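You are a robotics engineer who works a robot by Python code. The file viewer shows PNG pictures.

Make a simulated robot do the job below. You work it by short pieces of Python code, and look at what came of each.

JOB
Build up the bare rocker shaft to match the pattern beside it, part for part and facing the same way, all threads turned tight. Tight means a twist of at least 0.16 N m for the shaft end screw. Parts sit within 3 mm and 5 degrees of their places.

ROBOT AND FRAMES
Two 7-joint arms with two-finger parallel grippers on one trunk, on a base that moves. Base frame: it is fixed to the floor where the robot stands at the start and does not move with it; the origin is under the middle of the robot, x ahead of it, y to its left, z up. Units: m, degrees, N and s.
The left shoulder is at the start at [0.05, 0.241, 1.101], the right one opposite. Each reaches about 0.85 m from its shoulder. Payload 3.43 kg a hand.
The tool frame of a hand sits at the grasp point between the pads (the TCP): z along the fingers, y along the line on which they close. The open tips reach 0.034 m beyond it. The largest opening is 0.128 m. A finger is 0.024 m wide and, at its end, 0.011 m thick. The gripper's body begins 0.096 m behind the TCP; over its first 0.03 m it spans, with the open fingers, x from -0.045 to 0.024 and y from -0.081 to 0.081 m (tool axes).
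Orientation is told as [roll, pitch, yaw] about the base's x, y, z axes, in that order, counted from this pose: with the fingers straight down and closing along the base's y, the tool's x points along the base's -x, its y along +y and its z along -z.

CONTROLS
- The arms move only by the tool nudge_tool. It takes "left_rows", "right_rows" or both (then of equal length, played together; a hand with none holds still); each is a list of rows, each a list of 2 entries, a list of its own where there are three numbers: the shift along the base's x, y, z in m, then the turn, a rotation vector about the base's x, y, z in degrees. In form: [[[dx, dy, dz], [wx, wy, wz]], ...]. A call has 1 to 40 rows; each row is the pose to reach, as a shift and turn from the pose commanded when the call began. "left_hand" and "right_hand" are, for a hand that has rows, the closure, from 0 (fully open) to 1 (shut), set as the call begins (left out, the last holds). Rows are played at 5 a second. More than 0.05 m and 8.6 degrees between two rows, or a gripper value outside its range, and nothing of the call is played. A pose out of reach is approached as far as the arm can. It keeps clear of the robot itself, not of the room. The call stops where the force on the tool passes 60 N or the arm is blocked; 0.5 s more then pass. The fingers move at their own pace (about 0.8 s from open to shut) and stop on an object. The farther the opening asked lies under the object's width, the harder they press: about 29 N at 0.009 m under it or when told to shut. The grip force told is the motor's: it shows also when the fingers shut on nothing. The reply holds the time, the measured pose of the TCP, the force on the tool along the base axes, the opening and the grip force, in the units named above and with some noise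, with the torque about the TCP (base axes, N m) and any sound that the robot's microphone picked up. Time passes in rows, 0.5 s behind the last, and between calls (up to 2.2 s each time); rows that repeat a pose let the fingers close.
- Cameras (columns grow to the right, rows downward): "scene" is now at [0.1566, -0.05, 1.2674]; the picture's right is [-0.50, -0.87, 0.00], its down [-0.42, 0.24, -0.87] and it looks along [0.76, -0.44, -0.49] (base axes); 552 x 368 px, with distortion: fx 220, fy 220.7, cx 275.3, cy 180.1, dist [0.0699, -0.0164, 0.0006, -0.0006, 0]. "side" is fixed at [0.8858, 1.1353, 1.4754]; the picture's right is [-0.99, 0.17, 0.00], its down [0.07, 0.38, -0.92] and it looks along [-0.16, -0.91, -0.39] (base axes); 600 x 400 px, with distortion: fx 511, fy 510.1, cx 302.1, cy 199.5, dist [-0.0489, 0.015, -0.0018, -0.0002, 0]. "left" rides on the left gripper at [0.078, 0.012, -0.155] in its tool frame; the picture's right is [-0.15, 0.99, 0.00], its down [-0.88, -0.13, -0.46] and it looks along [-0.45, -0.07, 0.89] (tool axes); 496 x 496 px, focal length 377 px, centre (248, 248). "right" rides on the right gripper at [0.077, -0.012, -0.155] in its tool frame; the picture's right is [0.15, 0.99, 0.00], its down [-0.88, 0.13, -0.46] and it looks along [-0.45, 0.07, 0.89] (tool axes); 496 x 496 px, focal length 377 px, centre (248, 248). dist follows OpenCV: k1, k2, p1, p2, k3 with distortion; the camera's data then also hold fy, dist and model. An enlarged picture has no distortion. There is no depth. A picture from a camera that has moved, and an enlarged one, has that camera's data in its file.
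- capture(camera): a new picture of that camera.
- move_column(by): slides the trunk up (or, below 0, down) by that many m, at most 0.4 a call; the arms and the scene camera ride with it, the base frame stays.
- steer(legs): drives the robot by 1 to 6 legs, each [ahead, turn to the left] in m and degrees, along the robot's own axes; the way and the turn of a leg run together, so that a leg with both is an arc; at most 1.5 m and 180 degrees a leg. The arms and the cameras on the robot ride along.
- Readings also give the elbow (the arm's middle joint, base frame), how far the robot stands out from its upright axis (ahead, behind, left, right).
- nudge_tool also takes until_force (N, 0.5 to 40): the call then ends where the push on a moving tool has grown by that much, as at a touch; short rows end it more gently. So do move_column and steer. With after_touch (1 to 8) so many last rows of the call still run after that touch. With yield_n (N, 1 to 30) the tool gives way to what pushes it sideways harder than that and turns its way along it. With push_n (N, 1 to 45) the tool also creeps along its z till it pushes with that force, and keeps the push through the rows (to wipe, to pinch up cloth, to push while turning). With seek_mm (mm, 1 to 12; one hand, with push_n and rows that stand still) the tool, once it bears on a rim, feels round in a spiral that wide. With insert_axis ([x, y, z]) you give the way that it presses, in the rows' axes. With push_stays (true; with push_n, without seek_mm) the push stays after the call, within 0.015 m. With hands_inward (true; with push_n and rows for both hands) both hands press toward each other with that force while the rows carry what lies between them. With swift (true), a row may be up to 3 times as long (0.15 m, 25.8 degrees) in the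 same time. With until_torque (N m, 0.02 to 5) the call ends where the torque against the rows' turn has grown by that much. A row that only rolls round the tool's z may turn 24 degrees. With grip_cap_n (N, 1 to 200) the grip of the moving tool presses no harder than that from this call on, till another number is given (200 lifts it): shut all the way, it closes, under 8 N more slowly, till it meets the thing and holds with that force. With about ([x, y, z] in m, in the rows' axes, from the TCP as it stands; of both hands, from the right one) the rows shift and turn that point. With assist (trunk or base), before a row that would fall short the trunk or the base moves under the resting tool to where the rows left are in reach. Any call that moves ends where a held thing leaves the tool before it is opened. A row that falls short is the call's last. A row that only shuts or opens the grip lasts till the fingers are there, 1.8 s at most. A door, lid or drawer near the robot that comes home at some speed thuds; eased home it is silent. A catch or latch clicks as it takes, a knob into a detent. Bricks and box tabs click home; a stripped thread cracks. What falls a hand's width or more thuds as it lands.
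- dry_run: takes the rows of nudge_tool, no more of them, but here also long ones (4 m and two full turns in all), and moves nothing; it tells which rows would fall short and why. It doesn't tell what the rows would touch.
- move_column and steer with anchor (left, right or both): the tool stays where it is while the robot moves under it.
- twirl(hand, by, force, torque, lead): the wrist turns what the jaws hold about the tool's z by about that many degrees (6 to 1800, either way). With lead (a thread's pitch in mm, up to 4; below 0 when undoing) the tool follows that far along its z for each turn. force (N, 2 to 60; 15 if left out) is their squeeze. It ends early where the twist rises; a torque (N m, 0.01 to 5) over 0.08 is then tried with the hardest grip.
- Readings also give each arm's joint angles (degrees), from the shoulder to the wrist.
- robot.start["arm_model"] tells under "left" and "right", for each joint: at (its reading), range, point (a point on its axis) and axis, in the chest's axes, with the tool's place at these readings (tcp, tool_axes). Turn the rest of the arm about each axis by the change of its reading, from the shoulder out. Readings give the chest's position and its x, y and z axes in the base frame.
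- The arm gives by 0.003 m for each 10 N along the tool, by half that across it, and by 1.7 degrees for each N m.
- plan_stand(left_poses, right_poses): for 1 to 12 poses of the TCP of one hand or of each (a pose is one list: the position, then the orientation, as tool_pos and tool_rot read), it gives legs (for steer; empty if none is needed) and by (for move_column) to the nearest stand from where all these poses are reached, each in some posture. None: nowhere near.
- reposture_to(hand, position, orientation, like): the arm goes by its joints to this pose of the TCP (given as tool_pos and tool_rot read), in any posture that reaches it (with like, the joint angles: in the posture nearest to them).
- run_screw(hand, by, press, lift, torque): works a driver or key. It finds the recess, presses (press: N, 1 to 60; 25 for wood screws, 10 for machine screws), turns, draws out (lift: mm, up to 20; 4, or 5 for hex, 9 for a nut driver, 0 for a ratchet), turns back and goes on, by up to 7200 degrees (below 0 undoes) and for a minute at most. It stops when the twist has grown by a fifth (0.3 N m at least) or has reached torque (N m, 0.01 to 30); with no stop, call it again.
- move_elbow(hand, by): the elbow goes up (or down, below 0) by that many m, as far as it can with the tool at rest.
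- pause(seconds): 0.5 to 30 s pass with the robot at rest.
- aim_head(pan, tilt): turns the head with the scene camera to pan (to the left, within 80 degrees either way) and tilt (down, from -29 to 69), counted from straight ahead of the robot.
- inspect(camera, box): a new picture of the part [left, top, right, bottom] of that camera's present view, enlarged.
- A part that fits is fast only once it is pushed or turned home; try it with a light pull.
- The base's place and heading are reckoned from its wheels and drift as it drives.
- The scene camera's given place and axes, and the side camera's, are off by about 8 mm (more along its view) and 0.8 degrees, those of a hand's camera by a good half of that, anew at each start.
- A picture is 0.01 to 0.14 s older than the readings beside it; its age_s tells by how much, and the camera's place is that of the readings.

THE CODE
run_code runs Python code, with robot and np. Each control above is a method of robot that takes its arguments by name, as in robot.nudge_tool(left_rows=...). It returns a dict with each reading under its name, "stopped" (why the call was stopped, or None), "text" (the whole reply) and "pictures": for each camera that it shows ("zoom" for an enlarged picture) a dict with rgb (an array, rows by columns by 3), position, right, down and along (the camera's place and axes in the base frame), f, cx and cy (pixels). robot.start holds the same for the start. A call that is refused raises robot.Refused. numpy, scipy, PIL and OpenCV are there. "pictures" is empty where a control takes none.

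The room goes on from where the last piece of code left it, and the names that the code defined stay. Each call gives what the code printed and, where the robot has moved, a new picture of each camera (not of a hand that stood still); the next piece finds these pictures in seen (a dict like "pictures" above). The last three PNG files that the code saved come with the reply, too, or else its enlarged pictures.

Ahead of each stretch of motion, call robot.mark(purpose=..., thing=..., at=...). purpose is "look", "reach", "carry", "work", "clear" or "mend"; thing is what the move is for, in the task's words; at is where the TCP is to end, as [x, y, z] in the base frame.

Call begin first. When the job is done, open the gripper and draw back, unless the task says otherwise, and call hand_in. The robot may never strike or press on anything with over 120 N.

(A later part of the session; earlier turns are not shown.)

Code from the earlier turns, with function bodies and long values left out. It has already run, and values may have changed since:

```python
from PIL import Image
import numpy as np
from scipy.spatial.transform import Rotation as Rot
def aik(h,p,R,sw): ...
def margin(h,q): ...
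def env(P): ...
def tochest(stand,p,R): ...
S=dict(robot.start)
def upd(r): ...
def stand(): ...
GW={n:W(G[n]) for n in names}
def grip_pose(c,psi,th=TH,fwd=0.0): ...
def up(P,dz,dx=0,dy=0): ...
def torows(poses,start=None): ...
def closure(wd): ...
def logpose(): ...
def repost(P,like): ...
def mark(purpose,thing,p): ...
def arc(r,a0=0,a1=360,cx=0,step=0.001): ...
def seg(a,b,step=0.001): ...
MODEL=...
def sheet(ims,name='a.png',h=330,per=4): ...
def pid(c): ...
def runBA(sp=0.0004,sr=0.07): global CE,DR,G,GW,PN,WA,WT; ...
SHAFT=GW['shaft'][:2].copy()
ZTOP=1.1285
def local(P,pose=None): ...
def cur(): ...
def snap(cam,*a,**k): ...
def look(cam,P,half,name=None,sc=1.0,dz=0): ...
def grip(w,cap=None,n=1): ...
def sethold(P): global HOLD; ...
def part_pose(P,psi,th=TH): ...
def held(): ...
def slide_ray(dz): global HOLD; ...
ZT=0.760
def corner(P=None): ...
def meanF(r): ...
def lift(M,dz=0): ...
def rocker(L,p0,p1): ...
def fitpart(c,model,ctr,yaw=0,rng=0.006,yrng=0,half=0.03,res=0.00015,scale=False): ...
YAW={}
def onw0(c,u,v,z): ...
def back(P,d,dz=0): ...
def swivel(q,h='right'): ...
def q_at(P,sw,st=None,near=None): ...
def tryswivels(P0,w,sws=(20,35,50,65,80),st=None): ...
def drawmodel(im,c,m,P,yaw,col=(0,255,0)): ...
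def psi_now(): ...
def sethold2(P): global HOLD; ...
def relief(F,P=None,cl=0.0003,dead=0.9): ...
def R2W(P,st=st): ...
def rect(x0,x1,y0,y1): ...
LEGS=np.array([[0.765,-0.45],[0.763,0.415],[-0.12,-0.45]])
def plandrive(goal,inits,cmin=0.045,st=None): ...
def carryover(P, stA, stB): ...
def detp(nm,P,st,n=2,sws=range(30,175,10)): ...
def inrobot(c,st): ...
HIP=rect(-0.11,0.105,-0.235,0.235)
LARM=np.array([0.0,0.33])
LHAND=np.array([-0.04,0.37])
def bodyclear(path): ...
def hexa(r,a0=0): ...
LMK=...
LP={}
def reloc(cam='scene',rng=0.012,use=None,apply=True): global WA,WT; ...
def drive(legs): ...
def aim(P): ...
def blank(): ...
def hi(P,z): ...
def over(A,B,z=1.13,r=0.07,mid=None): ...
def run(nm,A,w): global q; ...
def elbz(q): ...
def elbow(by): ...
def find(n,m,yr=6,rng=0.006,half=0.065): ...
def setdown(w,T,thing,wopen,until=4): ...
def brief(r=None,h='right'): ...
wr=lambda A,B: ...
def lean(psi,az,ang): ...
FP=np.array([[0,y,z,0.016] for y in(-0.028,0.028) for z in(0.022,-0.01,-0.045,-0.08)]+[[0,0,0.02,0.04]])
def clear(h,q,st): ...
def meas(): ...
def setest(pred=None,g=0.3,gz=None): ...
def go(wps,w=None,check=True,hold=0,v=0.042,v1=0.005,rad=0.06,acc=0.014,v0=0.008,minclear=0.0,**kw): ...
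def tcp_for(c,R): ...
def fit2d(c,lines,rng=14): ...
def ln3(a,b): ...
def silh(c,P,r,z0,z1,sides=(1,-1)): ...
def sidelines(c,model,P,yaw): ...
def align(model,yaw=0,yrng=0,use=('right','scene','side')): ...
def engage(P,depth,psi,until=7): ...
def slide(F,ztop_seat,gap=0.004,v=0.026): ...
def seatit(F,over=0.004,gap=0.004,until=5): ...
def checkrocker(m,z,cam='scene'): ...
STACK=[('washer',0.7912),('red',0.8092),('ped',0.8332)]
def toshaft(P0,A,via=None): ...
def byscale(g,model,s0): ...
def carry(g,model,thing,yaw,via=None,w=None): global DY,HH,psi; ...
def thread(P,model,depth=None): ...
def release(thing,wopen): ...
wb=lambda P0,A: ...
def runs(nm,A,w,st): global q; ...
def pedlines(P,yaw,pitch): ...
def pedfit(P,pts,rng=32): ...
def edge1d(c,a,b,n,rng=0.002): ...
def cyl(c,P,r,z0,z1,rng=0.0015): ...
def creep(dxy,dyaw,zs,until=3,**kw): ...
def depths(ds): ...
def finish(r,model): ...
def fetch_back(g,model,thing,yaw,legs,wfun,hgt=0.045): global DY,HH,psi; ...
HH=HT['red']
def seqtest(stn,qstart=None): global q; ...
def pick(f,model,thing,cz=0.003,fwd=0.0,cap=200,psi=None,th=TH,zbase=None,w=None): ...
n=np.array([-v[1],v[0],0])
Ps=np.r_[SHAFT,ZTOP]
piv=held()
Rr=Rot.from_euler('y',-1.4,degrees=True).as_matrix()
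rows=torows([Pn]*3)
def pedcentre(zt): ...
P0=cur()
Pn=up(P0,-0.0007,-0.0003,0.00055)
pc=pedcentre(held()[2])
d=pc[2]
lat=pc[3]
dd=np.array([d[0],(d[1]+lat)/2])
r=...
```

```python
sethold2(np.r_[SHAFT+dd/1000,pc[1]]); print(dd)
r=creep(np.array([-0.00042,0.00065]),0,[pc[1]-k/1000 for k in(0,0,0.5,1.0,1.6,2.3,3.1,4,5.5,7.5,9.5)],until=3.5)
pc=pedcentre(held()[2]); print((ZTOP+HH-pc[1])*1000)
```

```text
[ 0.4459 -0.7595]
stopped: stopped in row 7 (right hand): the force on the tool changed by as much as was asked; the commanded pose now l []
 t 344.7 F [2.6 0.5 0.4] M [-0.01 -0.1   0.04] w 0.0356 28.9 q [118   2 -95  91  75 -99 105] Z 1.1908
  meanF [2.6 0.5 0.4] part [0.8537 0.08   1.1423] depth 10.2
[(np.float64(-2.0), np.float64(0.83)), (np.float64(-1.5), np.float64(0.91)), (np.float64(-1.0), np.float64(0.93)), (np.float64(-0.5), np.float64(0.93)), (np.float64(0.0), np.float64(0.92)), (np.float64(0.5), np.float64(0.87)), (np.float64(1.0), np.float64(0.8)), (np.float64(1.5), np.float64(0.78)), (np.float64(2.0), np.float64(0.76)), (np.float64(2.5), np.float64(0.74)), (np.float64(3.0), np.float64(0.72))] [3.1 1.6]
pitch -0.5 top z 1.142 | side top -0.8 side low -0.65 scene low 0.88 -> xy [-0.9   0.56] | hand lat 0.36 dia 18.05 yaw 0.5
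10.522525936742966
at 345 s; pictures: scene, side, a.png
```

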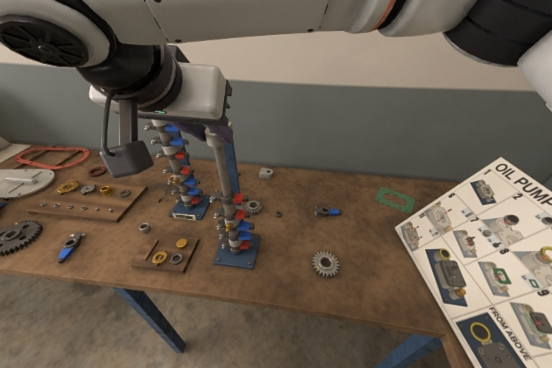

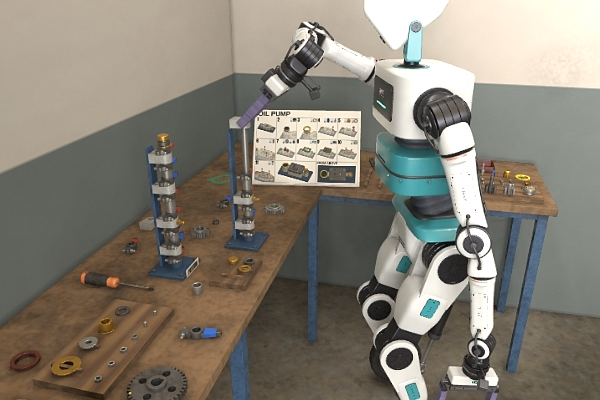

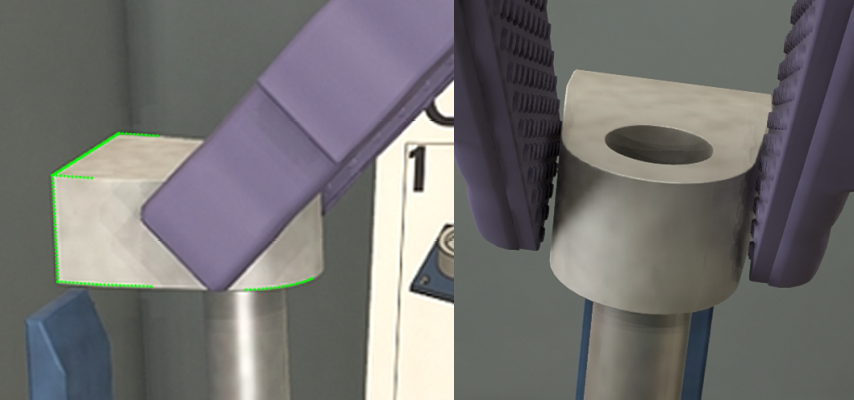

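```python
sethold2(np.r_[SHAFT+[-0.0009,0.00046],pc[1]])
P0=cur(); ps=[up(P0,-0.0007*min(1,k/3),0.0022*k/10,-0.00065*k/10) for k in range(1,11)]+[up(P0,-0.0009,0.0018,-0.0005)]*3
r=upd(robot.nudge_tool(right_rows=torows(ps))); brief(r); setest(ps[-1],0.3); print(meanF(r).round(1),held().round(4))
pc=pedcentre(held()[2]); print((ZTOP+HH-pc[1])*1000)
```

```text
t 347.4 F [-0.6 -0.5  3. ] M [ 0.   -0.06 -0.01] w 0.0356 28.9 q [117   2 -95  90  75 -99 105] Z 1.1908
[-1.2 -0.5  2.3] [0.8552 0.0804 1.1413]
[(np.float64(-2.0), np.float64(0.75)), (np.float64(-1.5), np.float64(0.77)), (np.float64(-1.0), np.float64(0.8)), (np.float64(-0.5), np.float64(0.83)), (np.float64(0.0), np.float64(0.88)), (np.float64(0.5), np.float64(0.91)), (np.float64(1.0), np.float64(0.92)), (np.float64(1.5), np.float64(0.9)), (np.float64(2.0), np.float64(0.87)), (np.float64(2.5), np.float64(0.81)), (np.float64(3.0), np.float64(0.79))] [-3.  -3.2]
pitch 1.0 top z 1.142 | side top 0.55 side low 0.3 scene low 0.78 -> xy [0.   0.86] | hand lat 0.53 dia 18.0 yaw -0.1
10.470037892898132
at 347 s; pictures: scene, side, a.png
```

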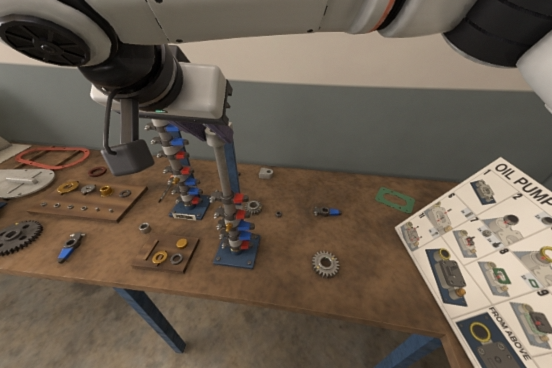

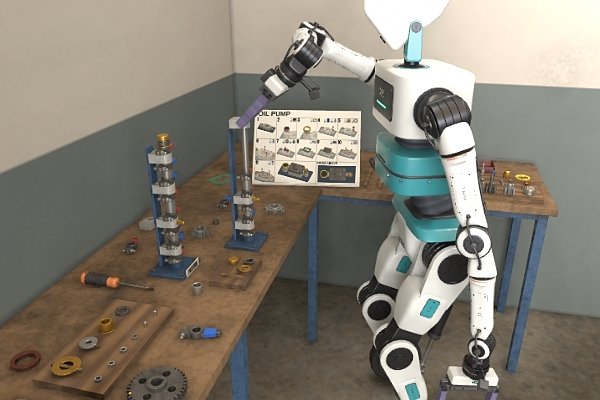

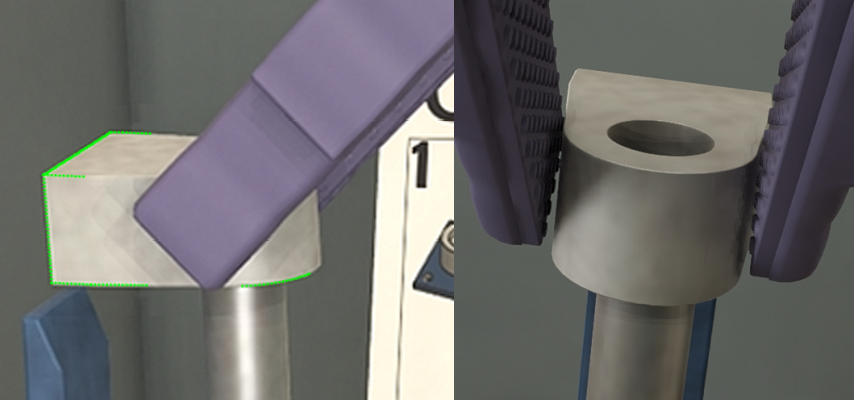

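```python
P0=cur(); ps=[up(P0,0,-0.0003*min(1,k/3),-0.0016*k/8) for k in range(1,9)]+[up(P0,0,-0.0003,-0.0014)]*3
r=upd(robot.nudge_tool(right_rows=torows(ps))); brief(r); setest(ps[-1],0.3); print(meanF(r).round(1),held().round(4))
pc=pedcentre(held()[2]); print((ZTOP+HH-pc[1])*1000)
```

```text
t 349.7 F [-2.2  2.1 -1.8] M [0.06 0.08 0.  ] w 0.0356 28.9 q [117   3 -95  91  75 -99 105] Z 1.1908
[-1.4  1.8 -1.7] [0.855  0.0791 1.141 ]
[(np.float64(-2.0), np.float64(0.73)), (np.float64(-1.5), np.float64(0.76)), (np.float64(-1.0), np.float64(0.78)), (np.float64(-0.5), np.float64(0.8)), (np.float64(0.0), np.float64(0.83)), (np.float64(0.5), np.float64(0.84)), (np.float64(1.0), np.float64(0.92)), (np.float64(1.5), np.float64(0.93)), (np.float64(2.0), np.float64(0.93)), (np.float64(2.5), np.float64(0.91)), (np.float64(3.0), np.float64(0.84))] [-3.1 -0.4]
pitch 1.5 top z 1.1411 | side top 0.6 side low 0.2 scene low -0.27 -> xy [ 0.28 -0.17] | hand lat -0.09 dia 18.05 yaw -0.1
11.398894221068101
at 350 s; pictures: scene, side, a.png
```

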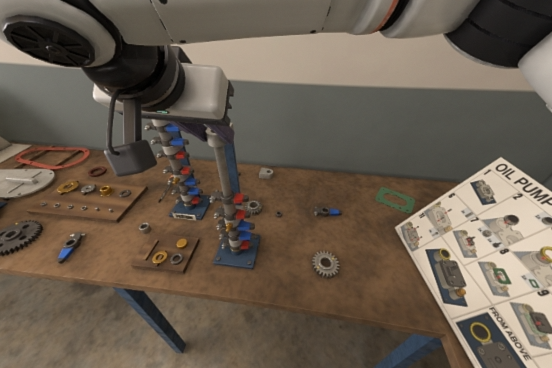

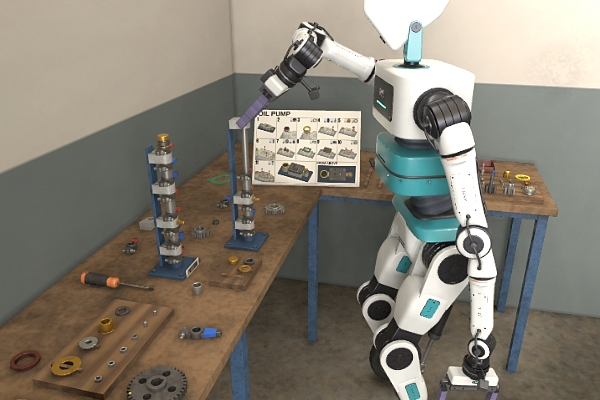

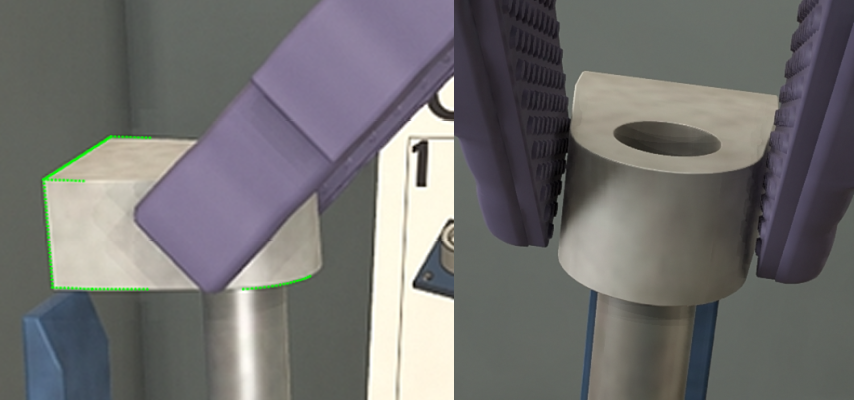

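```python
sethold2(np.r_[SHAFT+[0.0005,-0.0002],pc[1]])
r=creep(np.array([-0.0004,0.0002]),0,depths([12.5,14,16,18,20,22,24,27,31,35,38]),until=6)
r=finish(r,'ped') if not r['stopped'] else None
print(STACK[-1])
pt,_=pedfit(held(),[-6,-3,0,3,6])
```

```text
t 352.5 F [0.1 2.6 0.7] M [ 0.03 -0.03  0.1 ] w 0.0356 29.4 q [115   2 -96  93  73 -98 107] Z 1.1908
  meanF [ 0.5  2.9 -0.1] part [0.8543 0.0803 1.1146] depth 37.9
sim n 8 err 0.0 qend [ 106.    1. -105.   96.   65.  -93.  116.] margin 17 {'shaft': 0.048, 'self': 0.046}
 t 354.7 F [-1.3  3.7  0.4] M [0.02 0.01 0.04] w 0.0357 28.8 q [ 105    1 -103   96   64  -94  116] Z 1.1908
  off mm [-0.1 -0.1  0.4] deg [ 0. -0.  0.]
  meanF [ 0.4  3.1 -0.2] part [0.8543 0.0807 1.0156]
stopped: stopped in row 5 (right hand): the force on the tool changed by as much as was asked; the commanded pose now l []
 t 356.4 F [-0.3  0.5  0.6] M [-0.   -0.02  0.02] w 0.0357 29.3 q [ 104    1 -104   96   63  -94  116] Z 1.1908
  off mm [-0.2 -0.3  3.6] deg [-0.  -0.2 -0. ]
  part [0.8543 0.081  1.0108]
  expected 1.0112
('ped', 1.0112)
[(-6, np.float64(0.76)), (-3, np.float64(0.79)), (0, np.float64(0.96)), (3, np.float64(0.77)), (6, np.float64(0.66))] [ 1.6 -4.3]
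at 356 s; pictures: scene, right, side, a.png
```

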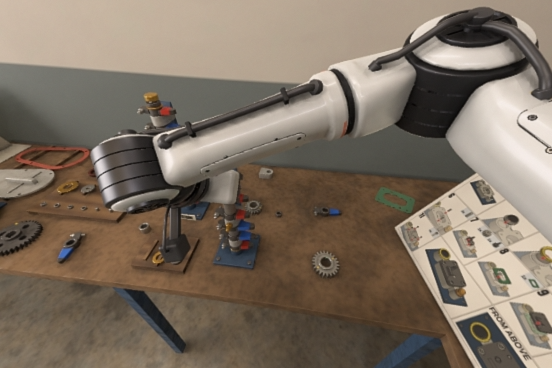

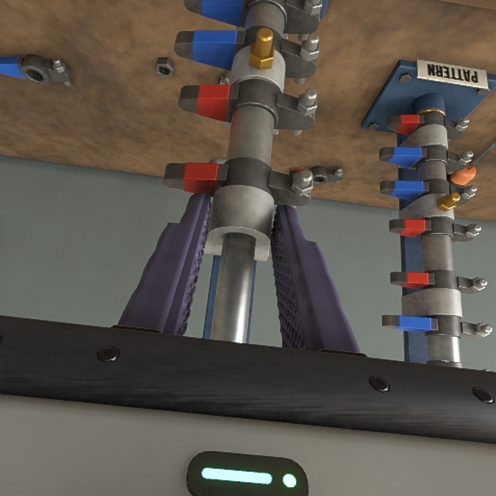

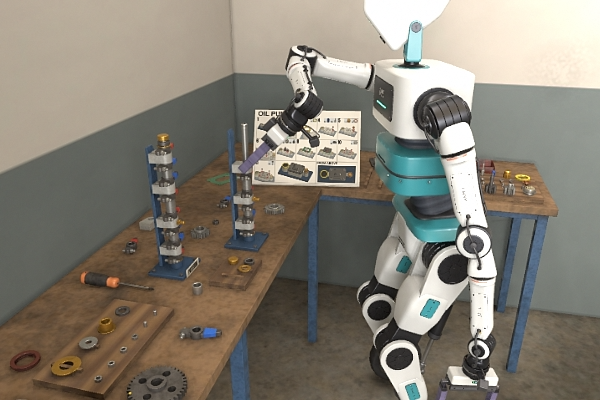

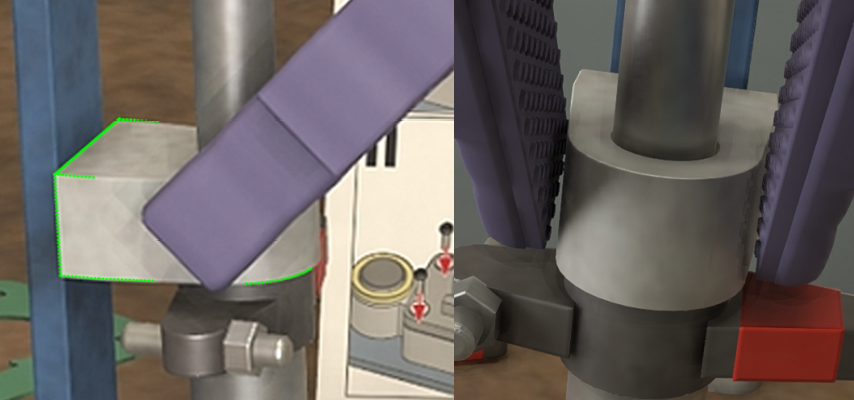

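```python
print(corner(),np.unique(MODEL['red'][:,4]))
B2=cur(); stn=stand(); q=np.array(S['right_joint angles'],float); print(swivel(q))
c=look('scene',GW['blue3'],0.06,None,2); fs=fitpart(c,'blue',GW['blue3'],YAW['blue3'],0.006,6); print(fs['p'],fs['d'],fs['yaw'],fs['score'])
Gp=grip_pose((*fs['p'][:2],ZT+0.003),fs['yaw']); Gn=up(Gp,0.055)
Bk=back(B2,0.05,0.03)
for via in([up(Bk,0,0,-0.12)+(0.05,),hi(Gn,0.95)+(0.06,)],[grip_pose((0.84,-0.06,1.02),20)+(0.06,),hi(Gn,0.93)+(0.06,)],[grip_pose((0.86,-0.08,1.02),35)+(0.08,),hi(Gn,0.92)+(0.06,)]):
    q=np.array(S['right_joint angles'],float)
    Qs=runs('to blue',B2,[Bk+(0.03,)]+via+[Gn,Gp],stn); print('   sw',round(swivel(q)),[(round(margin('right',a))) for a in Qs])
A=grip_pose((*SHAFT,ZTOP+0.02),90); runs('blue up',Gp,[up(Gp,0.16)+(0.08,),up(A,0.035,0.02,-0.09)+(0.05,),A],stn); print('   sw',round(swivel(q)))
sheet([fs['im']])
```

```text
[0.8517 0.0803 0.9896] [-0.003  0.   ]
109.73139201194844
[ 1.0341 -0.1718  0.779 ] [-0.9044 -1.7453] 91.75872095106516 0.6822898328432845
to blue sim n 22 err 0.0 qend [ 70.  37. -99.  34. 143. -62. -96.] margin 11 {'bench': 0.086, 'sign': 0.061, 'shaft': 0.061, 'self': 0.046}
   sw 106 [19, 16, 13, 13, 15, 12, 11, 11, 13, 17, 23, 29, 30, 34, 39, 32, 27, 25, 23, 22, 21, 21]
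to blue sim n 20 err 0.0 qend [ 69.  37. -94.  34. 139. -63. -95.] margin 13 {'bench': 0.086, 'sign': 0.061, 'shaft': 0.061, 'self': 0.046}
   sw 102 [19, 16, 18, 22, 16, 13, 13, 16, 21, 28, 36, 39, 43, 37, 31, 29, 27, 26, 25, 25]
to blue sim n 19 err 0.0 qend [ 69.  37. -94.  34. 139. -63. -95.] margin 13 {'bench': 0.086, 'sign': 0.061, 'shaft': 0.061, 'self': 0.046}
   sw 102 [19, 16, 19, 23, 17, 13, 13, 17, 23, 31, 38, 42, 38, 32, 29, 27, 26, 25, 25]
blue up sim n 17 err 0.0 qend [118.  32. -98.  88. 124. -59. -16.] margin 25 {'sign': 0.067}
   sw 101
at 356 s; pictures: a.png
```

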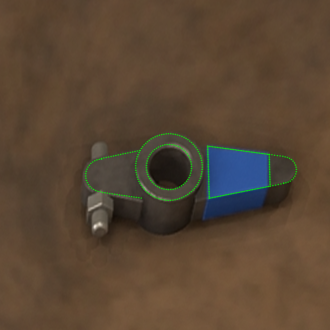

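```python
GW['blue3']=fs['p']; YAW['blue3']=fs['yaw']
B2=release('pedestal',0.046); Bk=back(B2,0.05,0.03)
mark('reach','blue rocker arm',Gp[0])
go([Bk+(0.03,),grip_pose((0.85,-0.08,1.02),32)+(0.08,),hi(Gn,0.92)+(0.06,),Gn],minclear=0.025)
checkrocker('red',0.9872); 
f=find('blue3','blue')
```

```text
t 357.2 F [ 0.2 -0.2  0. ] M [-0.02  0.01 -0.02] w 0.0454 0.0 q [ 104    1 -104   96   63  -94  116] Z 1.1908
sim n 18 err 0.0 qend [ 75.  44. -96.  46. 137. -63. -87.] margin 12 {'sign': 0.085, 'shaft': 0.061, 'self': 0.046}
 t 361.2 F [ 0.2 -0.1 -0.2] M [-0.02  0.03  0.02] w 0.0454 0.1 q [ 73  44 -92  45 133 -64 -86] Z 1.1913
  off mm [ 0.2 -0.5 -0.3] deg [-0.   0.  -0.1]
  stack red 0.987 d [-0.1  1.1] yaw 89.8 0.72
blue3 [ 1.0367 -0.1724  0.779 ] d [ 2.6 -0.6] yaw 91.5 score 0.9
at 361 s; pictures: scene, right, side, a.png
```

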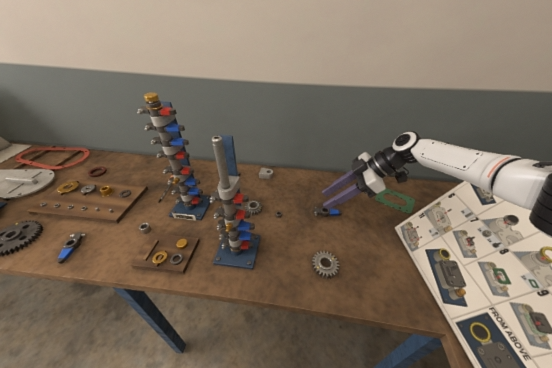

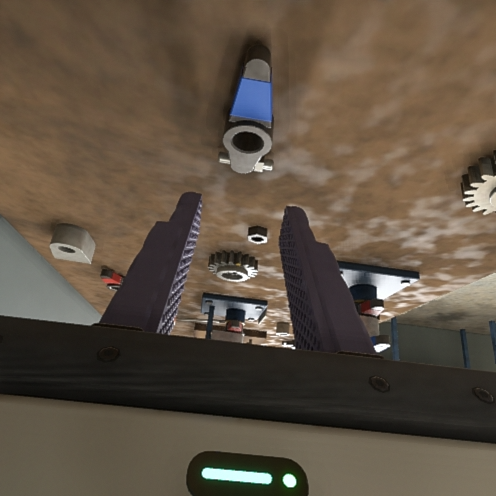

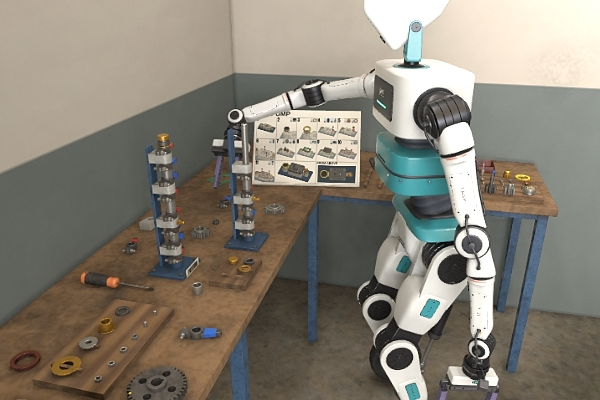

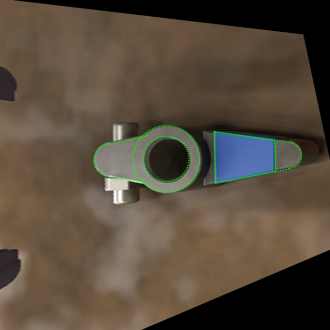

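```python
g=pick(f,'blue','blue rocker arm')
assert g and 0.028<S['right_grip_width']<0.031
carry(g,'blue','blue rocker arm',90,w=lambda P0,A:[up(P0,0.15)+(0.08,),up(A,0.035,0.02,-0.09)+(0.05,),up(A,0.016)+(0.012,),A])
def rockalign(m):
    o=align(m,90,4); a1=np.array(Image.open('a.png'))
    c=look('right',(*SHAFT,ZTOP-0.03),0.06,None,2)
    cs=[cyl(c,np.r_[SHAFT,ZTOP],0.009,z0,z1,0.0025) for z0,z1 in((ZTOP-0.055,ZTOP-0.035),(ZTOP-0.075,ZTOP-0.055))]; print(cs)
    print('model',((held()-Ps)*1000).round(1),'hand',((o['right']['p']-Ps)*1000).round(1),'scene',((o['scene']['p']-Ps)*1000).round(1))
    return o,cs
o,cs=rockalign('blue')
```

```text
sim n 4 err 0.0 qend [ 67.  37. -90.  32. 135. -64. -95.] margin 29 {'bench': 0.086, 'sign': 0.062}
 t 362.4 F [-0.5  1.1 -0.1] M [ 0.01 -0.01  0.02] w 0.0454 0.0 q [ 68  36 -91  32 136 -64 -95] Z 1.1908
  off mm [ 0.   0.1 -0.1] deg [-0. -0. -0.]
 t 363.6 F [-1.   0.3  0.6] M [ 0.01 -0.04  0.02] w 0.0295 28.9 q [ 68  36 -91  31 136 -64 -95] Z 1.1908
held at [-1.5 -0.5 16.3] yaw 91.5 psi 91.5 score 0.88
sim n 18 err 0.0 qend [115.  32. -95.  88. 121. -60. -15.] margin 28 {'sign': 0.068}
 t 367.7 F [ 0.2 -0.1 -1.8] M [-0.04 -0.04 -0.01] w 0.0295 28.9 q [115  32 -95  87 122 -60 -16] Z 1.1908
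  off mm [0.4 0.  0.2] deg [ 0. -0.  0.]
  right part d [0.4 0. ] shaft d [ 4.  -3.8] yaw 89.7 sc 0.86 0.56
  scene part d [-2.6  1.8] shaft d [ 0.2 -0.2] yaw 90.0 sc 0.48 0.96
 side px [-9.5  9.8] sc 0.49 0.64
 tri - model mm [ 0.7  3.7 -1.7] res [0.0004, 0.0001, 0.0004] part-shaft [1.1 3.7]
[(np.float64(-0.15), np.float64(17.9), array([-1.  , -0.05])), (np.float64(-0.2), np.float64(17.8), array([-1.  , -0.05]))]
model [ 0.4  0.  34.2] hand [ 0.8  0.  34.2] scene [-2.2  1.8 34.2]
at 368 s; pictures: scene, right, side, a.png
```

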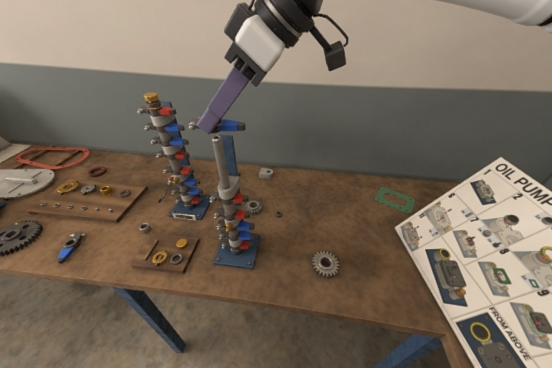

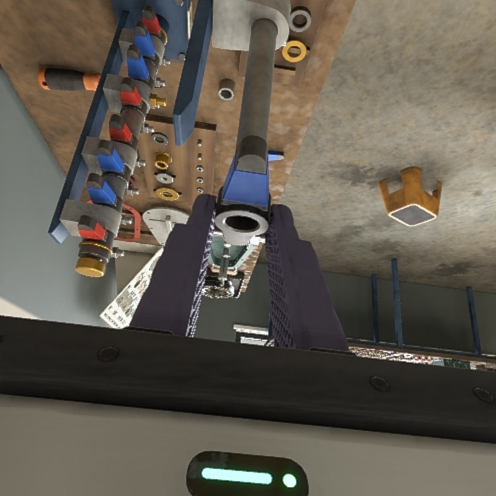

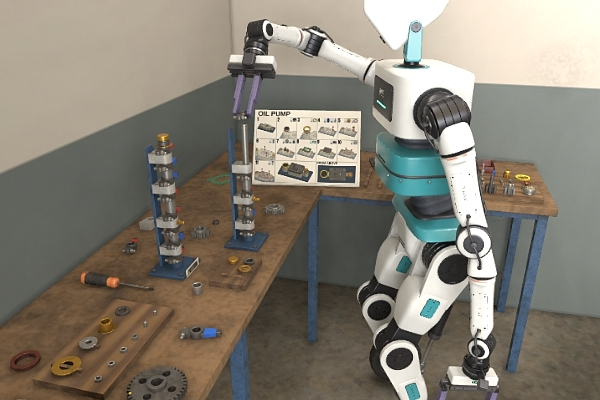

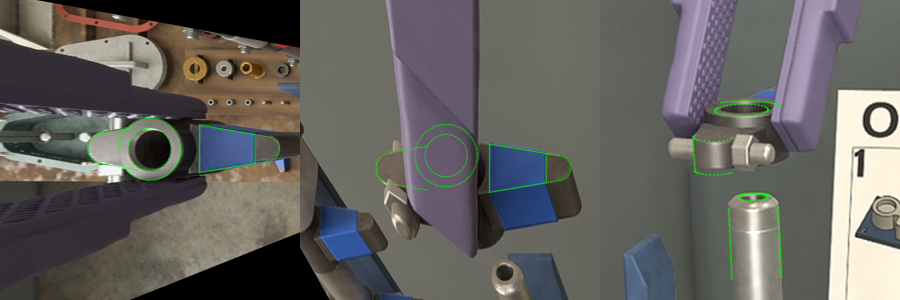

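```python
P=np.r_[SHAFT+[0.0002,0.0032],held()[2]-0.0015]
psi=psi_now()+(90-o['right']['yaw'])
r=thread(P,'blue'); print(STACK[-1])
g_=checkrocker('blue',STACK[-1][1]) if r else None
```

```text
sim n 8 err 0.0 qend [113.  33. -97.  91. 119. -56. -16.] margin 43 {}
 t 369.8 F [ 2.   2.6 -0.6] M [ 0.08 -0.05  0.02] w 0.0295 29.1 q [114  33 -98  91 119 -56 -16] Z 1.1908
  off mm [0.  0.3 0.1] deg [ 0.1 -0.1 -0.1]
  meanF [ 1.8  1.5 -1.7] part [0.8543 0.0803 1.1266]
sim n 8 err 0.0 qend [ 106.   35. -104.   96.  112.  -45.  -15.] margin 43 {'shaft': 0.044}
 t 372.0 F [-0.   3.2 -2.1] M [ 0.07 -0.03  0.03] w 0.0295 28.8 q [ 104   35 -102   96  111  -46  -15] Z 1.1908
  off mm [-0.1  0.1  0.3] deg [ 0.   0.1 -0.1]
  meanF [-0.4  1.9 -2.2] part [0.8546 0.0808 1.0335]
stopped: stopped in row 5 (right hand): the force on the tool changed by as much as was asked; the commanded pose now l []
 t 373.5 F [-0.4  1.2  1.1] M [-0.04  0.02  0.01] w 0.0295 29.4 q [ 104   35 -102   96  110  -46  -15] Z 1.1908
  off mm [-0.2 -0.1  3.9] deg [ 0.  -0.1 -0. ]
  part [0.8544 0.0811 1.0291]
  expected 1.0292
('blue', 1.0292)
  stack blue 1.029 d [-0.5  0.1] yaw 91.0 0.55
at 373 s; pictures: scene, right, side, 1191_zoom.png
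```

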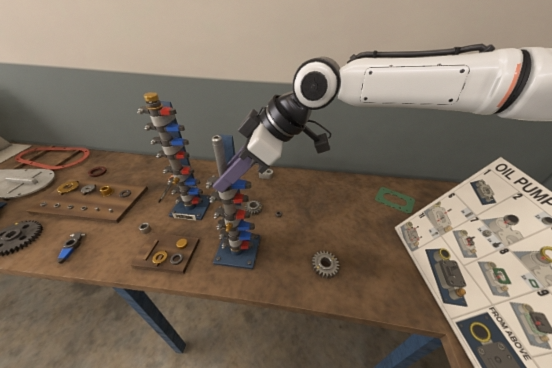

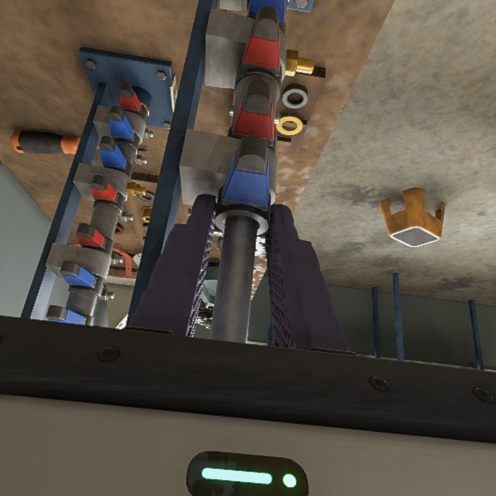

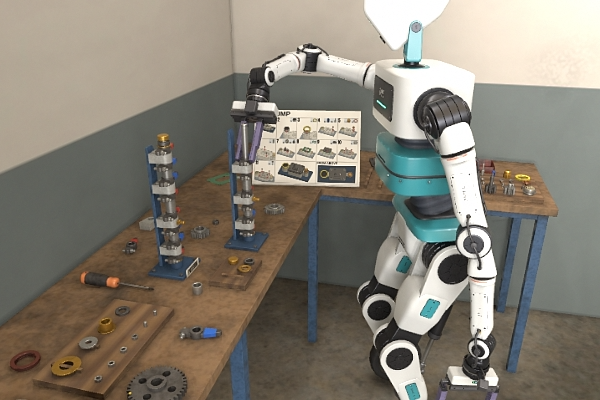

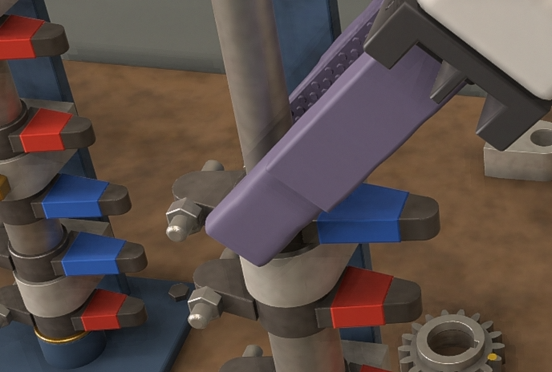

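```python
import time
LMK_keys=list(LMK)
c=look('scene',LP['spacer1'],0.04,None,2); print(fitpart(c,'spacer',LP['spacer1'],0,0.004)['p'])
def sc(P,st,sws=(50,65,80,95,110,125),ret=False):
    pc_=tochest(st,*P); b=(-99,None,None)
    for sw in sws:
        for q_ in aik('right',*pc_,sw):
            if q_[5]>0: continue
            s0=min(margin('right',q_),q_[3]-12,-q_[5])
            if s0<=b[0]: continue
            cl=clear('right',q_,st); cl.pop('bench'); cl['shaft']+=0.02; s0=min(s0,min(cl.values())*500)
            if s0>b[0]: b=(s0,sw,q_)
    return b if ret else b[0]
gp=lambda n,psi,z=0.003: grip_pose((*GW[n][:2],ZT+z),psi)
gs=lambda psi,z: grip_pose((*SHAFT,z),psi)
TASK={'sp1':[[gp('spacer1',p)] for p in(30,50,70)],'spIn':[[gs(p,1.15),gs(p,1.035)] for p in(40,60,80)],
 'bl1':[[gp('blue1',15)]],'rkIn':[[gs(90,1.15),gs(90,1.055)]],'pedA':[[gp('pedA',85)]],'pdIn':[[gs(0,1.14),gs(0,1.072)]],'redA':[[gp('redA',103.6)]],
 'tray':[[gp('w2',p,0.02)] for p in(-10,)],'col':[[gp('collar',p,0.018)] for p in(0,45,90)]}
t0=time.time(); RES={}
for x in(0.33,0.38,0.43,0.48,0.53):
  for y in(-0.1,0.0,0.1,0.2,0.3):
    for h in(-10,5,20,35,50,65):
        st=(x,y,h,1.191); bc=bodyclear(np.array([st[:3]]))
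        if bc<0.04: continue
        RES[(x,y,h)]={k:max(min(sc(P,st) for P in alt) for alt in v) for k,v in TASK.items()}
print(time.time()-t0)
print('stand',list(TASK))
for k,v in RES.items():
    if sum(s>10 for s in v.values())>=3 or v['bl1']>10 or v['redA']>10 or v['pedA']>10: print(k,' '.join('%4d'%s if s>-99 else '   .' for s in v.values()))
```

```text
[0.8914 0.3747 0.7809]
9.11405634880066
stand ['sp1', 'spIn', 'bl1', 'rkIn', 'pedA', 'pdIn', 'redA', 'tray', 'col']
(0.33, -0.1, 20)    .   35    .   43    .   19    .    .   18
(0.33, -0.1, 35)    .   31    .   37    .   24    .    .   34
(0.33, -0.1, 50)   24   18    .   24    .   19    .   20   34
(0.33, -0.1, 65)   28    9    .   16    .   11    .   15   27
(0.33, 0.0, 5)    .   35    .   38    .   23    .    .   18
(0.33, 0.0, 20)    4   35    .   40    .   30    .    .   34
(0.33, 0.0, 35)   22   22    .   29    .   20    .   18   34
(0.33, 0.0, 50)   28   12    .   19    .    7    .   14   22
(0.33, 0.0, 65)   23    7   16   14    .    .    .   11   12
(0.33, 0.1, -10)    .   35    .   31    .   25    .    .   19
(0.33, 0.1, 5)    5   35    .   35    .   31    .    3   34
(0.33, 0.1, 20)   22   31    .   37    .   18    .   18   31
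(0.33, 0.1, 35)   29   20    .   27    .    5    .   14   19
(0.33, 0.1, 50)   29   13   21   20    .    .    .    9    9
(0.33, 0.1, 65)   28   10   32    8    .    .    .    7    4
(0.33, 0.2, -10)    4   34    .   25    .   34    .    5   34
(0.33, 0.2, 5)   22   35    .   29    .   20    .   19   32
(0.33, 0.2, 20)   29   32    .   31    .    7    .   23   23
(0.33, 0.2, 35)   29   24   19   28    .    .    .    9   16
(0.33, 0.2, 50)   28   15   31   15    .    .    .   10    7
(0.33, 0.2, 65)   19    0   26    3    .    .    .    2    4
(0.33, 0.3, -10)   22   34    .   22    .   30    .   22   36
(0.33, 0.3, 5)   29   34    2   22    .   16    .   25   26
(0.33, 0.3, 20)   29   29   18   22    .    4    .   18   15
(0.33, 0.3, 35)   28   25   32   20    .    .    .    7    8
(0.33, 0.3, 50)   21    7   26    9    .    .    .    3    5
(0.33, 0.3, 65)   16    .   21    .    .    .    .    .    4
(0.38, -0.1, 20)    .   35    .   43    .   18    .    .   15
(0.38, -0.1, 35)    8   21    .   27    .   19    .    .   33
(0.38, -0.1, 50)   22    9    .   15    .   16    .   16   34
(0.38, -0.1, 65)   15    0    .    6   -1    7    .   15   24
(0.38, 0.0, -10)    .   33    .   29    .   11    .    .    4
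(0.38, 0.0, 5)    .   35    .   40    .   21    .    .   17
(0.38, 0.0, 20)    8   25    .   32    .   25    .    .   33
(0.38, 0.0, 35)   19   12    .   18    .   14    .   14   30
(0.38, 0.0, 50)   17    2    .    9    .    2    .   14   18
(0.38, 0.0, 65)   10    .   19    4    .    .    .    9    8
(0.38, 0.1, -10)    .   35    .   34    .   26    .    .   20
(0.38, 0.1, 5)    9   34    .   37    .   23    .    2   34
(0.38, 0.1, 20)   22   20    .   27    .   10    .   14   25
(0.38, 0.1, 35)   27    9    .   16    .    .    .   14   14
(0.38, 0.1, 50)   13    3   18   10    .    .    .    8    5
(0.38, 0.1, 65)   12    4   28    7    .    .    .    5    4
(0.38, 0.2, -10)    9   35    .   29    .   24    .    5   34
(0.38, 0.2, 5)   22   33    .   32    .   11    .   16   24
(0.38, 0.2, 20)   29   21    .   28    .    .    .   12   15
(0.38, 0.2, 35)   29   14   16   21    .    .    .   10    5
(0.38, 0.2, 50)   23   12   27   11    .    .    .    5    4
(0.38, 0.2, 65)   13    .   24    .    .    .    .    .    4
(0.38, 0.3, -10)   22   34    .   22    .   19    .   21   29
(0.38, 0.3, 5)   29   31    1   24    .    6    .   19   19
(0.38, 0.3, 20)   29   28   16   24    .    .    .    6    9
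(0.38, 0.3, 35)   22   18   27   21    .    .    .    5    4
(0.38, 0.3, 50)   13    4   21    1    .    .    .    1    4
(0.38, 0.3, 65)    8    .   18    .    .    .    .    .    3
(0.43, -0.1, 20)    .   27    .   33    .   14    .    .   12
(0.43, -0.1, 35)    8   13    .   18    .   15    .    .   28
(0.43, -0.1, 50)   11    0    .    6   -1   11    .   11   26
(0.43, 0.0, 5)    .   29    .   36    .   17    .    .   14
(0.43, 0.0, 20)    9   15    .   21    .   17    .    .   29
(0.43, 0.0, 65)   10    .   15    .   -1    .   -6    3    6
(0.43, 0.1, -10)    .   35    .   37    .   11    .    .   20
(0.43, 0.1, 5)   10   22    .   29    .   11    .   -5   30
(0.43, 0.1, 20)   16    9    .   16    .    4    .    6   20
(0.43, 0.1, 50)    9    .   13    1   -1    .    .    4    4
(0.43, 0.1, 65)    2    .   27    1   -1    .   -6    1    2
(0.43, 0.2, -10)   12   35    .   32    .   14    .    3   27
(0.43, 0.2, 5)   22   22    .   29    .    2    .    8   17
(0.43, 0.2, 20)   27   11    .   18    .    .    .    7    7
(0.43, 0.2, 35)   13    4   11   11    .    .    .    6    4
(0.43, 0.2, 50)   10    4   24    8    .    .    .    4    4
(0.43, 0.2, 65)    8    .   23    .    .    .   -9    2   -3
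(0.43, 0.3, -10)   23   31    .   25    .    9    .   14   21
(0.43, 0.3, 5)   29   28    0   27    .    .    .    9   13
(0.43, 0.3, 20)   26   20   11   22    .    .    .    6    4
(0.43, 0.3, 35)   15   10   22   15    .    .    .   -2    4
(0.43, 0.3, 50)    8    .   19    .    .    .    .  -19    4
(0.48, -0.1, 20)    .   19    .   24    .   10    .    .    8
(0.48, 0.0, 5)    .   19    .   25    .   -4    .    .   11
(0.48, 0.1, -10)    0   26    .   33    .  -12    .    .   13
(0.48, 0.1, 5)    7   12    .   19    .  -11    .  -16   15
(0.48, 0.2, 5)   19   11    .   18    .    .    .   -4   11
(0.48, 0.3, 20)   19   11    6   17    .    .    .  -13    4
at 373 s; pictures: 1194_zoom.png
```

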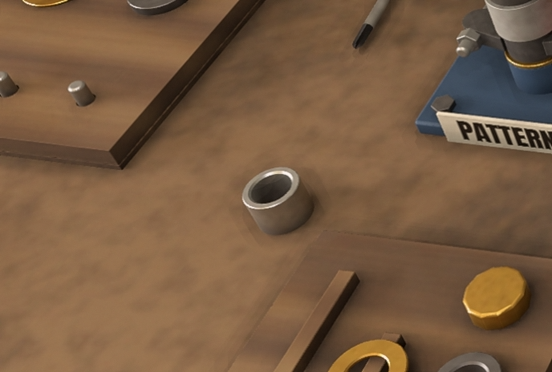

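```python
print(HIP,LARM,LHAND,LEGS); print(FP)
for n_,ps_ in(('pedA',(85,79,72,68)),('redA',(103,90,84,80,75))):
    for p_ in ps_:
        P=gp(n_,p_); X=P[0]+FP[:,:3]@P[1].T; e=env(X); print(n_,p_,{k:round(float((e[k]-FP[:,3]).min()),3) for k in('wall','pattern')})
TASK2={'pedA':[[gp('pedA',72)]],'pdIn':[[gs(-5,1.14),gs(-5,1.072)]],'redA':[[gp('redA',82)]],'rkIn':[[gs(68,1.15),gs(68,1.096)]]}
def sc(P,st,sws=(35,50,65,80,95,110,125),ret=False):
    pc_=tochest(st,*P); b=(-99,None,None)
    for sw in sws:
        for q_ in aik('right',*pc_,sw):
            if q_[5]>0: continue
            s0=min(margin('right',q_),q_[3]-12,-q_[5])
            if s0<=b[0]: continue
            cl=clear('right',q_,st); cl.pop('bench'); cl['shaft']+=0.02; cl['wall']+=0.04; s0=min(s0,min(cl.values())*500)
            if s0>b[0]: b=(s0,sw,q_)
    return b if ret else b[0]
for Z in(1.191,1.11):
  print('Z',Z,list(TASK2))
  for x in(0.38,0.42,0.46,0.50,0.54):
    for y in(-0.1,-0.03,0.04,0.11,0.18):
      for h in(-10,5,20,35,50,65,80):
        st=(x,y,h,Z); bc=bodyclear(np.array([st[:3]]))
        if bc<0.03: continue
        v={k:max(min(sc(P,st) for P in alt) for alt in v) for k,v in TASK2.items()}
        if v['pedA']>8 or v['redA']>8: print((x,y,h),round(bc,3),' '.join('%4d'%s if s>-99 else '   .' for s in v.values()))
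```

```text
[[-0.11   -0.235 ]
 [-0.11    0.235 ]
 [-0.0563 -0.235 ]
 [-0.0563  0.235 ]
 [-0.0025 -0.235 ]
 [-0.0025  0.235 ]
 [ 0.0513 -0.235 ]
 [ 0.0513  0.235 ]
 [ 0.105  -0.235 ]
 [ 0.105   0.235 ]
 [-0.11   -0.235 ]
 [ 0.105  -0.235 ]
 [-0.11   -0.1567]
 [ 0.105  -0.1567]
 [-0.11   -0.0783]
 [ 0.105  -0.0783]
 [-0.11    0.    ]
 [ 0.105   0.    ]
 [-0.11    0.0783]
 [ 0.105   0.0783]
 [-0.11    0.1567]
 [ 0.105   0.1567]
 [-0.11    0.235 ]
 [ 0.105   0.235 ]] [0.   0.33] [-0.04  0.37] [[ 0.765 -0.45 ]
 [ 0.763  0.415]
 [-0.12  -0.45 ]]
[[ 0.    -0.028  0.022  0.016]
 [ 0.    -0.028 -0.01   0.016]
 [ 0.    -0.028 -0.045  0.016]
 [ 0.    -0.028 -0.08   0.016]
 [ 0.     0.028  0.022  0.016]
 [ 0.     0.028 -0.01   0.016]
 [ 0.     0.028 -0.045  0.016]
 [ 0.     0.028 -0.08   0.016]
 [ 0.     0.     0.02   0.04 ]]
pedA 85 {'wall': 0.029, 'pattern': 0.217}
pedA 79 {'wall': 0.029, 'pattern': 0.217}
pedA 72 {'wall': 0.029, 'pattern': 0.215}
pedA 68 {'wall': 0.03, 'pattern': 0.215}
redA 103 {'wall': 0.037, 'pattern': 0.108}
redA 90 {'wall': 0.051, 'pattern': 0.106}
redA 84 {'wall': 0.051, 'pattern': 0.105}
redA 80 {'wall': 0.051, 'pattern': 0.105}
redA 75 {'wall': 0.052, 'pattern': 0.104}
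Z 1.191 ['pedA', 'pdIn', 'redA', 'rkIn']
(0.38, -0.1, 50) 0.076   11   13    .    9
(0.38, -0.1, 65) 0.097   26   10    .    .
(0.38, -0.1, 80) 0.104   26    .   26    .
(0.38, -0.03, 50) 0.106   20   10    .    2
(0.38, -0.03, 65) 0.097   26    .   22    .
(0.38, -0.03, 80) 0.104   26    .   31    .
(0.38, 0.04, 50) 0.106   20    .    .    0
(0.38, 0.04, 65) 0.097   26    .   30    .
(0.38, 0.04, 80) 0.104   25    .   31    .
(0.38, 0.11, 50) 0.106   11    .   14    2
(0.38, 0.11, 65) 0.097   19    .   31    3
(0.38, 0.11, 80) 0.104    .    .   16    .
(0.38, 0.18, 50) 0.106    .    .   11    8
(0.38, 0.18, 65) 0.097    .    .   11    .
(0.42, -0.1, 50) 0.066   26   10    .    3
(0.42, -0.1, 65) 0.057   26    7   31    .
(0.42, -0.1, 80) 0.064   26    .   31    .
(0.42, -0.03, 35) 0.093   17   13    .    6
(0.42, -0.03, 50) 0.066   26    7   22    .
(0.42, -0.03, 65) 0.057   26    .   31    .
(0.42, -0.03, 80) 0.064   26    .   31    .
(0.42, 0.04, 35) 0.093   22    6    .    1
(0.42, 0.04, 50) 0.066   26    .   31    .
(0.42, 0.04, 65) 0.057   26    .   31    .
(0.42, 0.04, 80) 0.064   26    .   31    .
(0.42, 0.11, 35) 0.093   20    .    8    0
(0.42, 0.11, 50) 0.066   26    .   31    .
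(0.42, 0.11, 65) 0.057   26    .   31    .
(0.42, 0.11, 80) 0.064   25    .   22    .
(0.42, 0.18, 35) 0.093    9    .   17    3
(0.42, 0.18, 50) 0.066   26    .   31    2
(0.42, 0.18, 65) 0.057   26    .   21    .
(0.46, -0.1, 35) 0.053   26    9    .   10
(0.46, -0.03, 35) 0.053   26    9   -3    1
(0.46, 0.04, 20) 0.095   10    0    .    5
(0.46, 0.04, 35) 0.053   26    2   27    .
(0.46, 0.11, 20) 0.095   14    0    .    2
(0.46, 0.11, 35) 0.053   26    .   31    .
(0.46, 0.18, 35) 0.053   26    .   31    .
(0.5, -0.1, 20) 0.053   18    6    .   17
(0.5, -0.03, 20) 0.055   26   -3    .    7
(0.5, 0.04, 20) 0.055   26  -18    5    .
(0.5, 0.11, 20) 0.055   26    .   27    .
(0.5, 0.18, 20) 0.055   26    .   31    .
(0.54, -0.03, 5) 0.069   14  -14    .    9
(0.54, 0.04, 5) 0.069   26  -34    .    4
(0.54, 0.11, 5) 0.037   26  -38    .    .
Z 1.11 ['pedA', 'pdIn', 'redA', 'rkIn']
(0.38, -0.1, 50) 0.076   26    7    .   18
(0.38, -0.1, 65) 0.097   26    4   26   10
(0.38, -0.1, 80) 0.104   26    3   31    7
(0.38, -0.03, 50) 0.106   26    7    8   13
(0.38, -0.03, 65) 0.097   26    4   31    7
(0.38, -0.03, 80) 0.104   26    .   31    7
(0.38, 0.04, 50) 0.106   26    7   26   11
(0.38, 0.04, 65) 0.097   26    .   31    9
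(0.38, 0.04, 80) 0.104   26    .   31    .
(0.38, 0.11, 50) 0.106   26    .   31   12
(0.38, 0.11, 65) 0.097   26    .   31    9
(0.38, 0.11, 80) 0.104   25    .   25    .
(0.38, 0.18, 50) 0.106   19    .   31   16
(0.38, 0.18, 65) 0.097   19    .   23    1
(0.42, -0.1, 35) 0.055   24    6    .   24
(0.42, -0.1, 50) 0.066   26    2   19   13
(0.42, -0.1, 65) 0.057   26    .   31    5
(0.42, -0.1, 80) 0.064   26    .   31    2
(0.42, -0.03, 35) 0.093   26    6    .   16
(0.42, -0.03, 50) 0.066   26    2   31    7
(0.42, -0.03, 65) 0.057   26    .   31    2
(0.42, -0.03, 80) 0.064   26    .   31    3
(0.42, 0.04, 35) 0.093   26    7   17   11
(0.42, 0.04, 50) 0.066   26    1   31    5
(0.42, 0.04, 65) 0.057   26    .   31    4
(0.42, 0.04, 80) 0.064   26    .   31    .
(0.42, 0.11, 35) 0.093   26    4   29   10
(0.42, 0.11, 50) 0.066   26    .   31    7
(0.42, 0.11, 65) 0.057   26    .   31    5
(0.42, 0.11, 80) 0.064   23    .   22    .
(0.42, 0.18, 35) 0.093   26    .   31   13
(0.42, 0.18, 50) 0.066   26    .   31   11
(0.42, 0.18, 65) 0.057   26    .   25    .
(0.42, 0.18, 80) 0.064   12    .   10    .
(0.46, -0.1, 35) 0.053   26    3    .   19
(0.46, -0.03, 20) 0.095   23    7    .   22
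(0.46, -0.03, 35) 0.053   26    2   27   11
(0.46, 0.04, 20) 0.095   26   -3    .   15
(0.46, 0.04, 35) 0.053   26   -1   31    6
(0.46, 0.11, 20) 0.095   26   -3   15   12
(0.46, 0.11, 35) 0.053   26   -2   31    5
(0.46, 0.18, 20) 0.095   26    1   26   12
(0.46, 0.18, 35) 0.053   26    .   31    8
(0.5, -0.1, 20) 0.053   26    4    .   25
(0.5, -0.03, 20) 0.055   26   -7    .   16
(0.5, 0.04, 5) 0.109   13  -21    .   20
(0.5, 0.04, 20) 0.055   26  -22   29   10
(0.5, 0.11, 5) 0.055   19  -25    .   16
(0.5, 0.11, 20) 0.055   26  -22   31    6
(0.5, 0.18, 20) 0.055   26    .   31    7
(0.54, -0.1, 5) 0.067   15  -16    .    5
(0.54, -0.03, 5) 0.069   26  -24    .    5
(0.54, 0.04, 5) 0.069   26  -39    .    8
(0.54, 0.11, 5) 0.037   26  -44   26   10
at 373 s; pictures: none, as the robot has not moved
```

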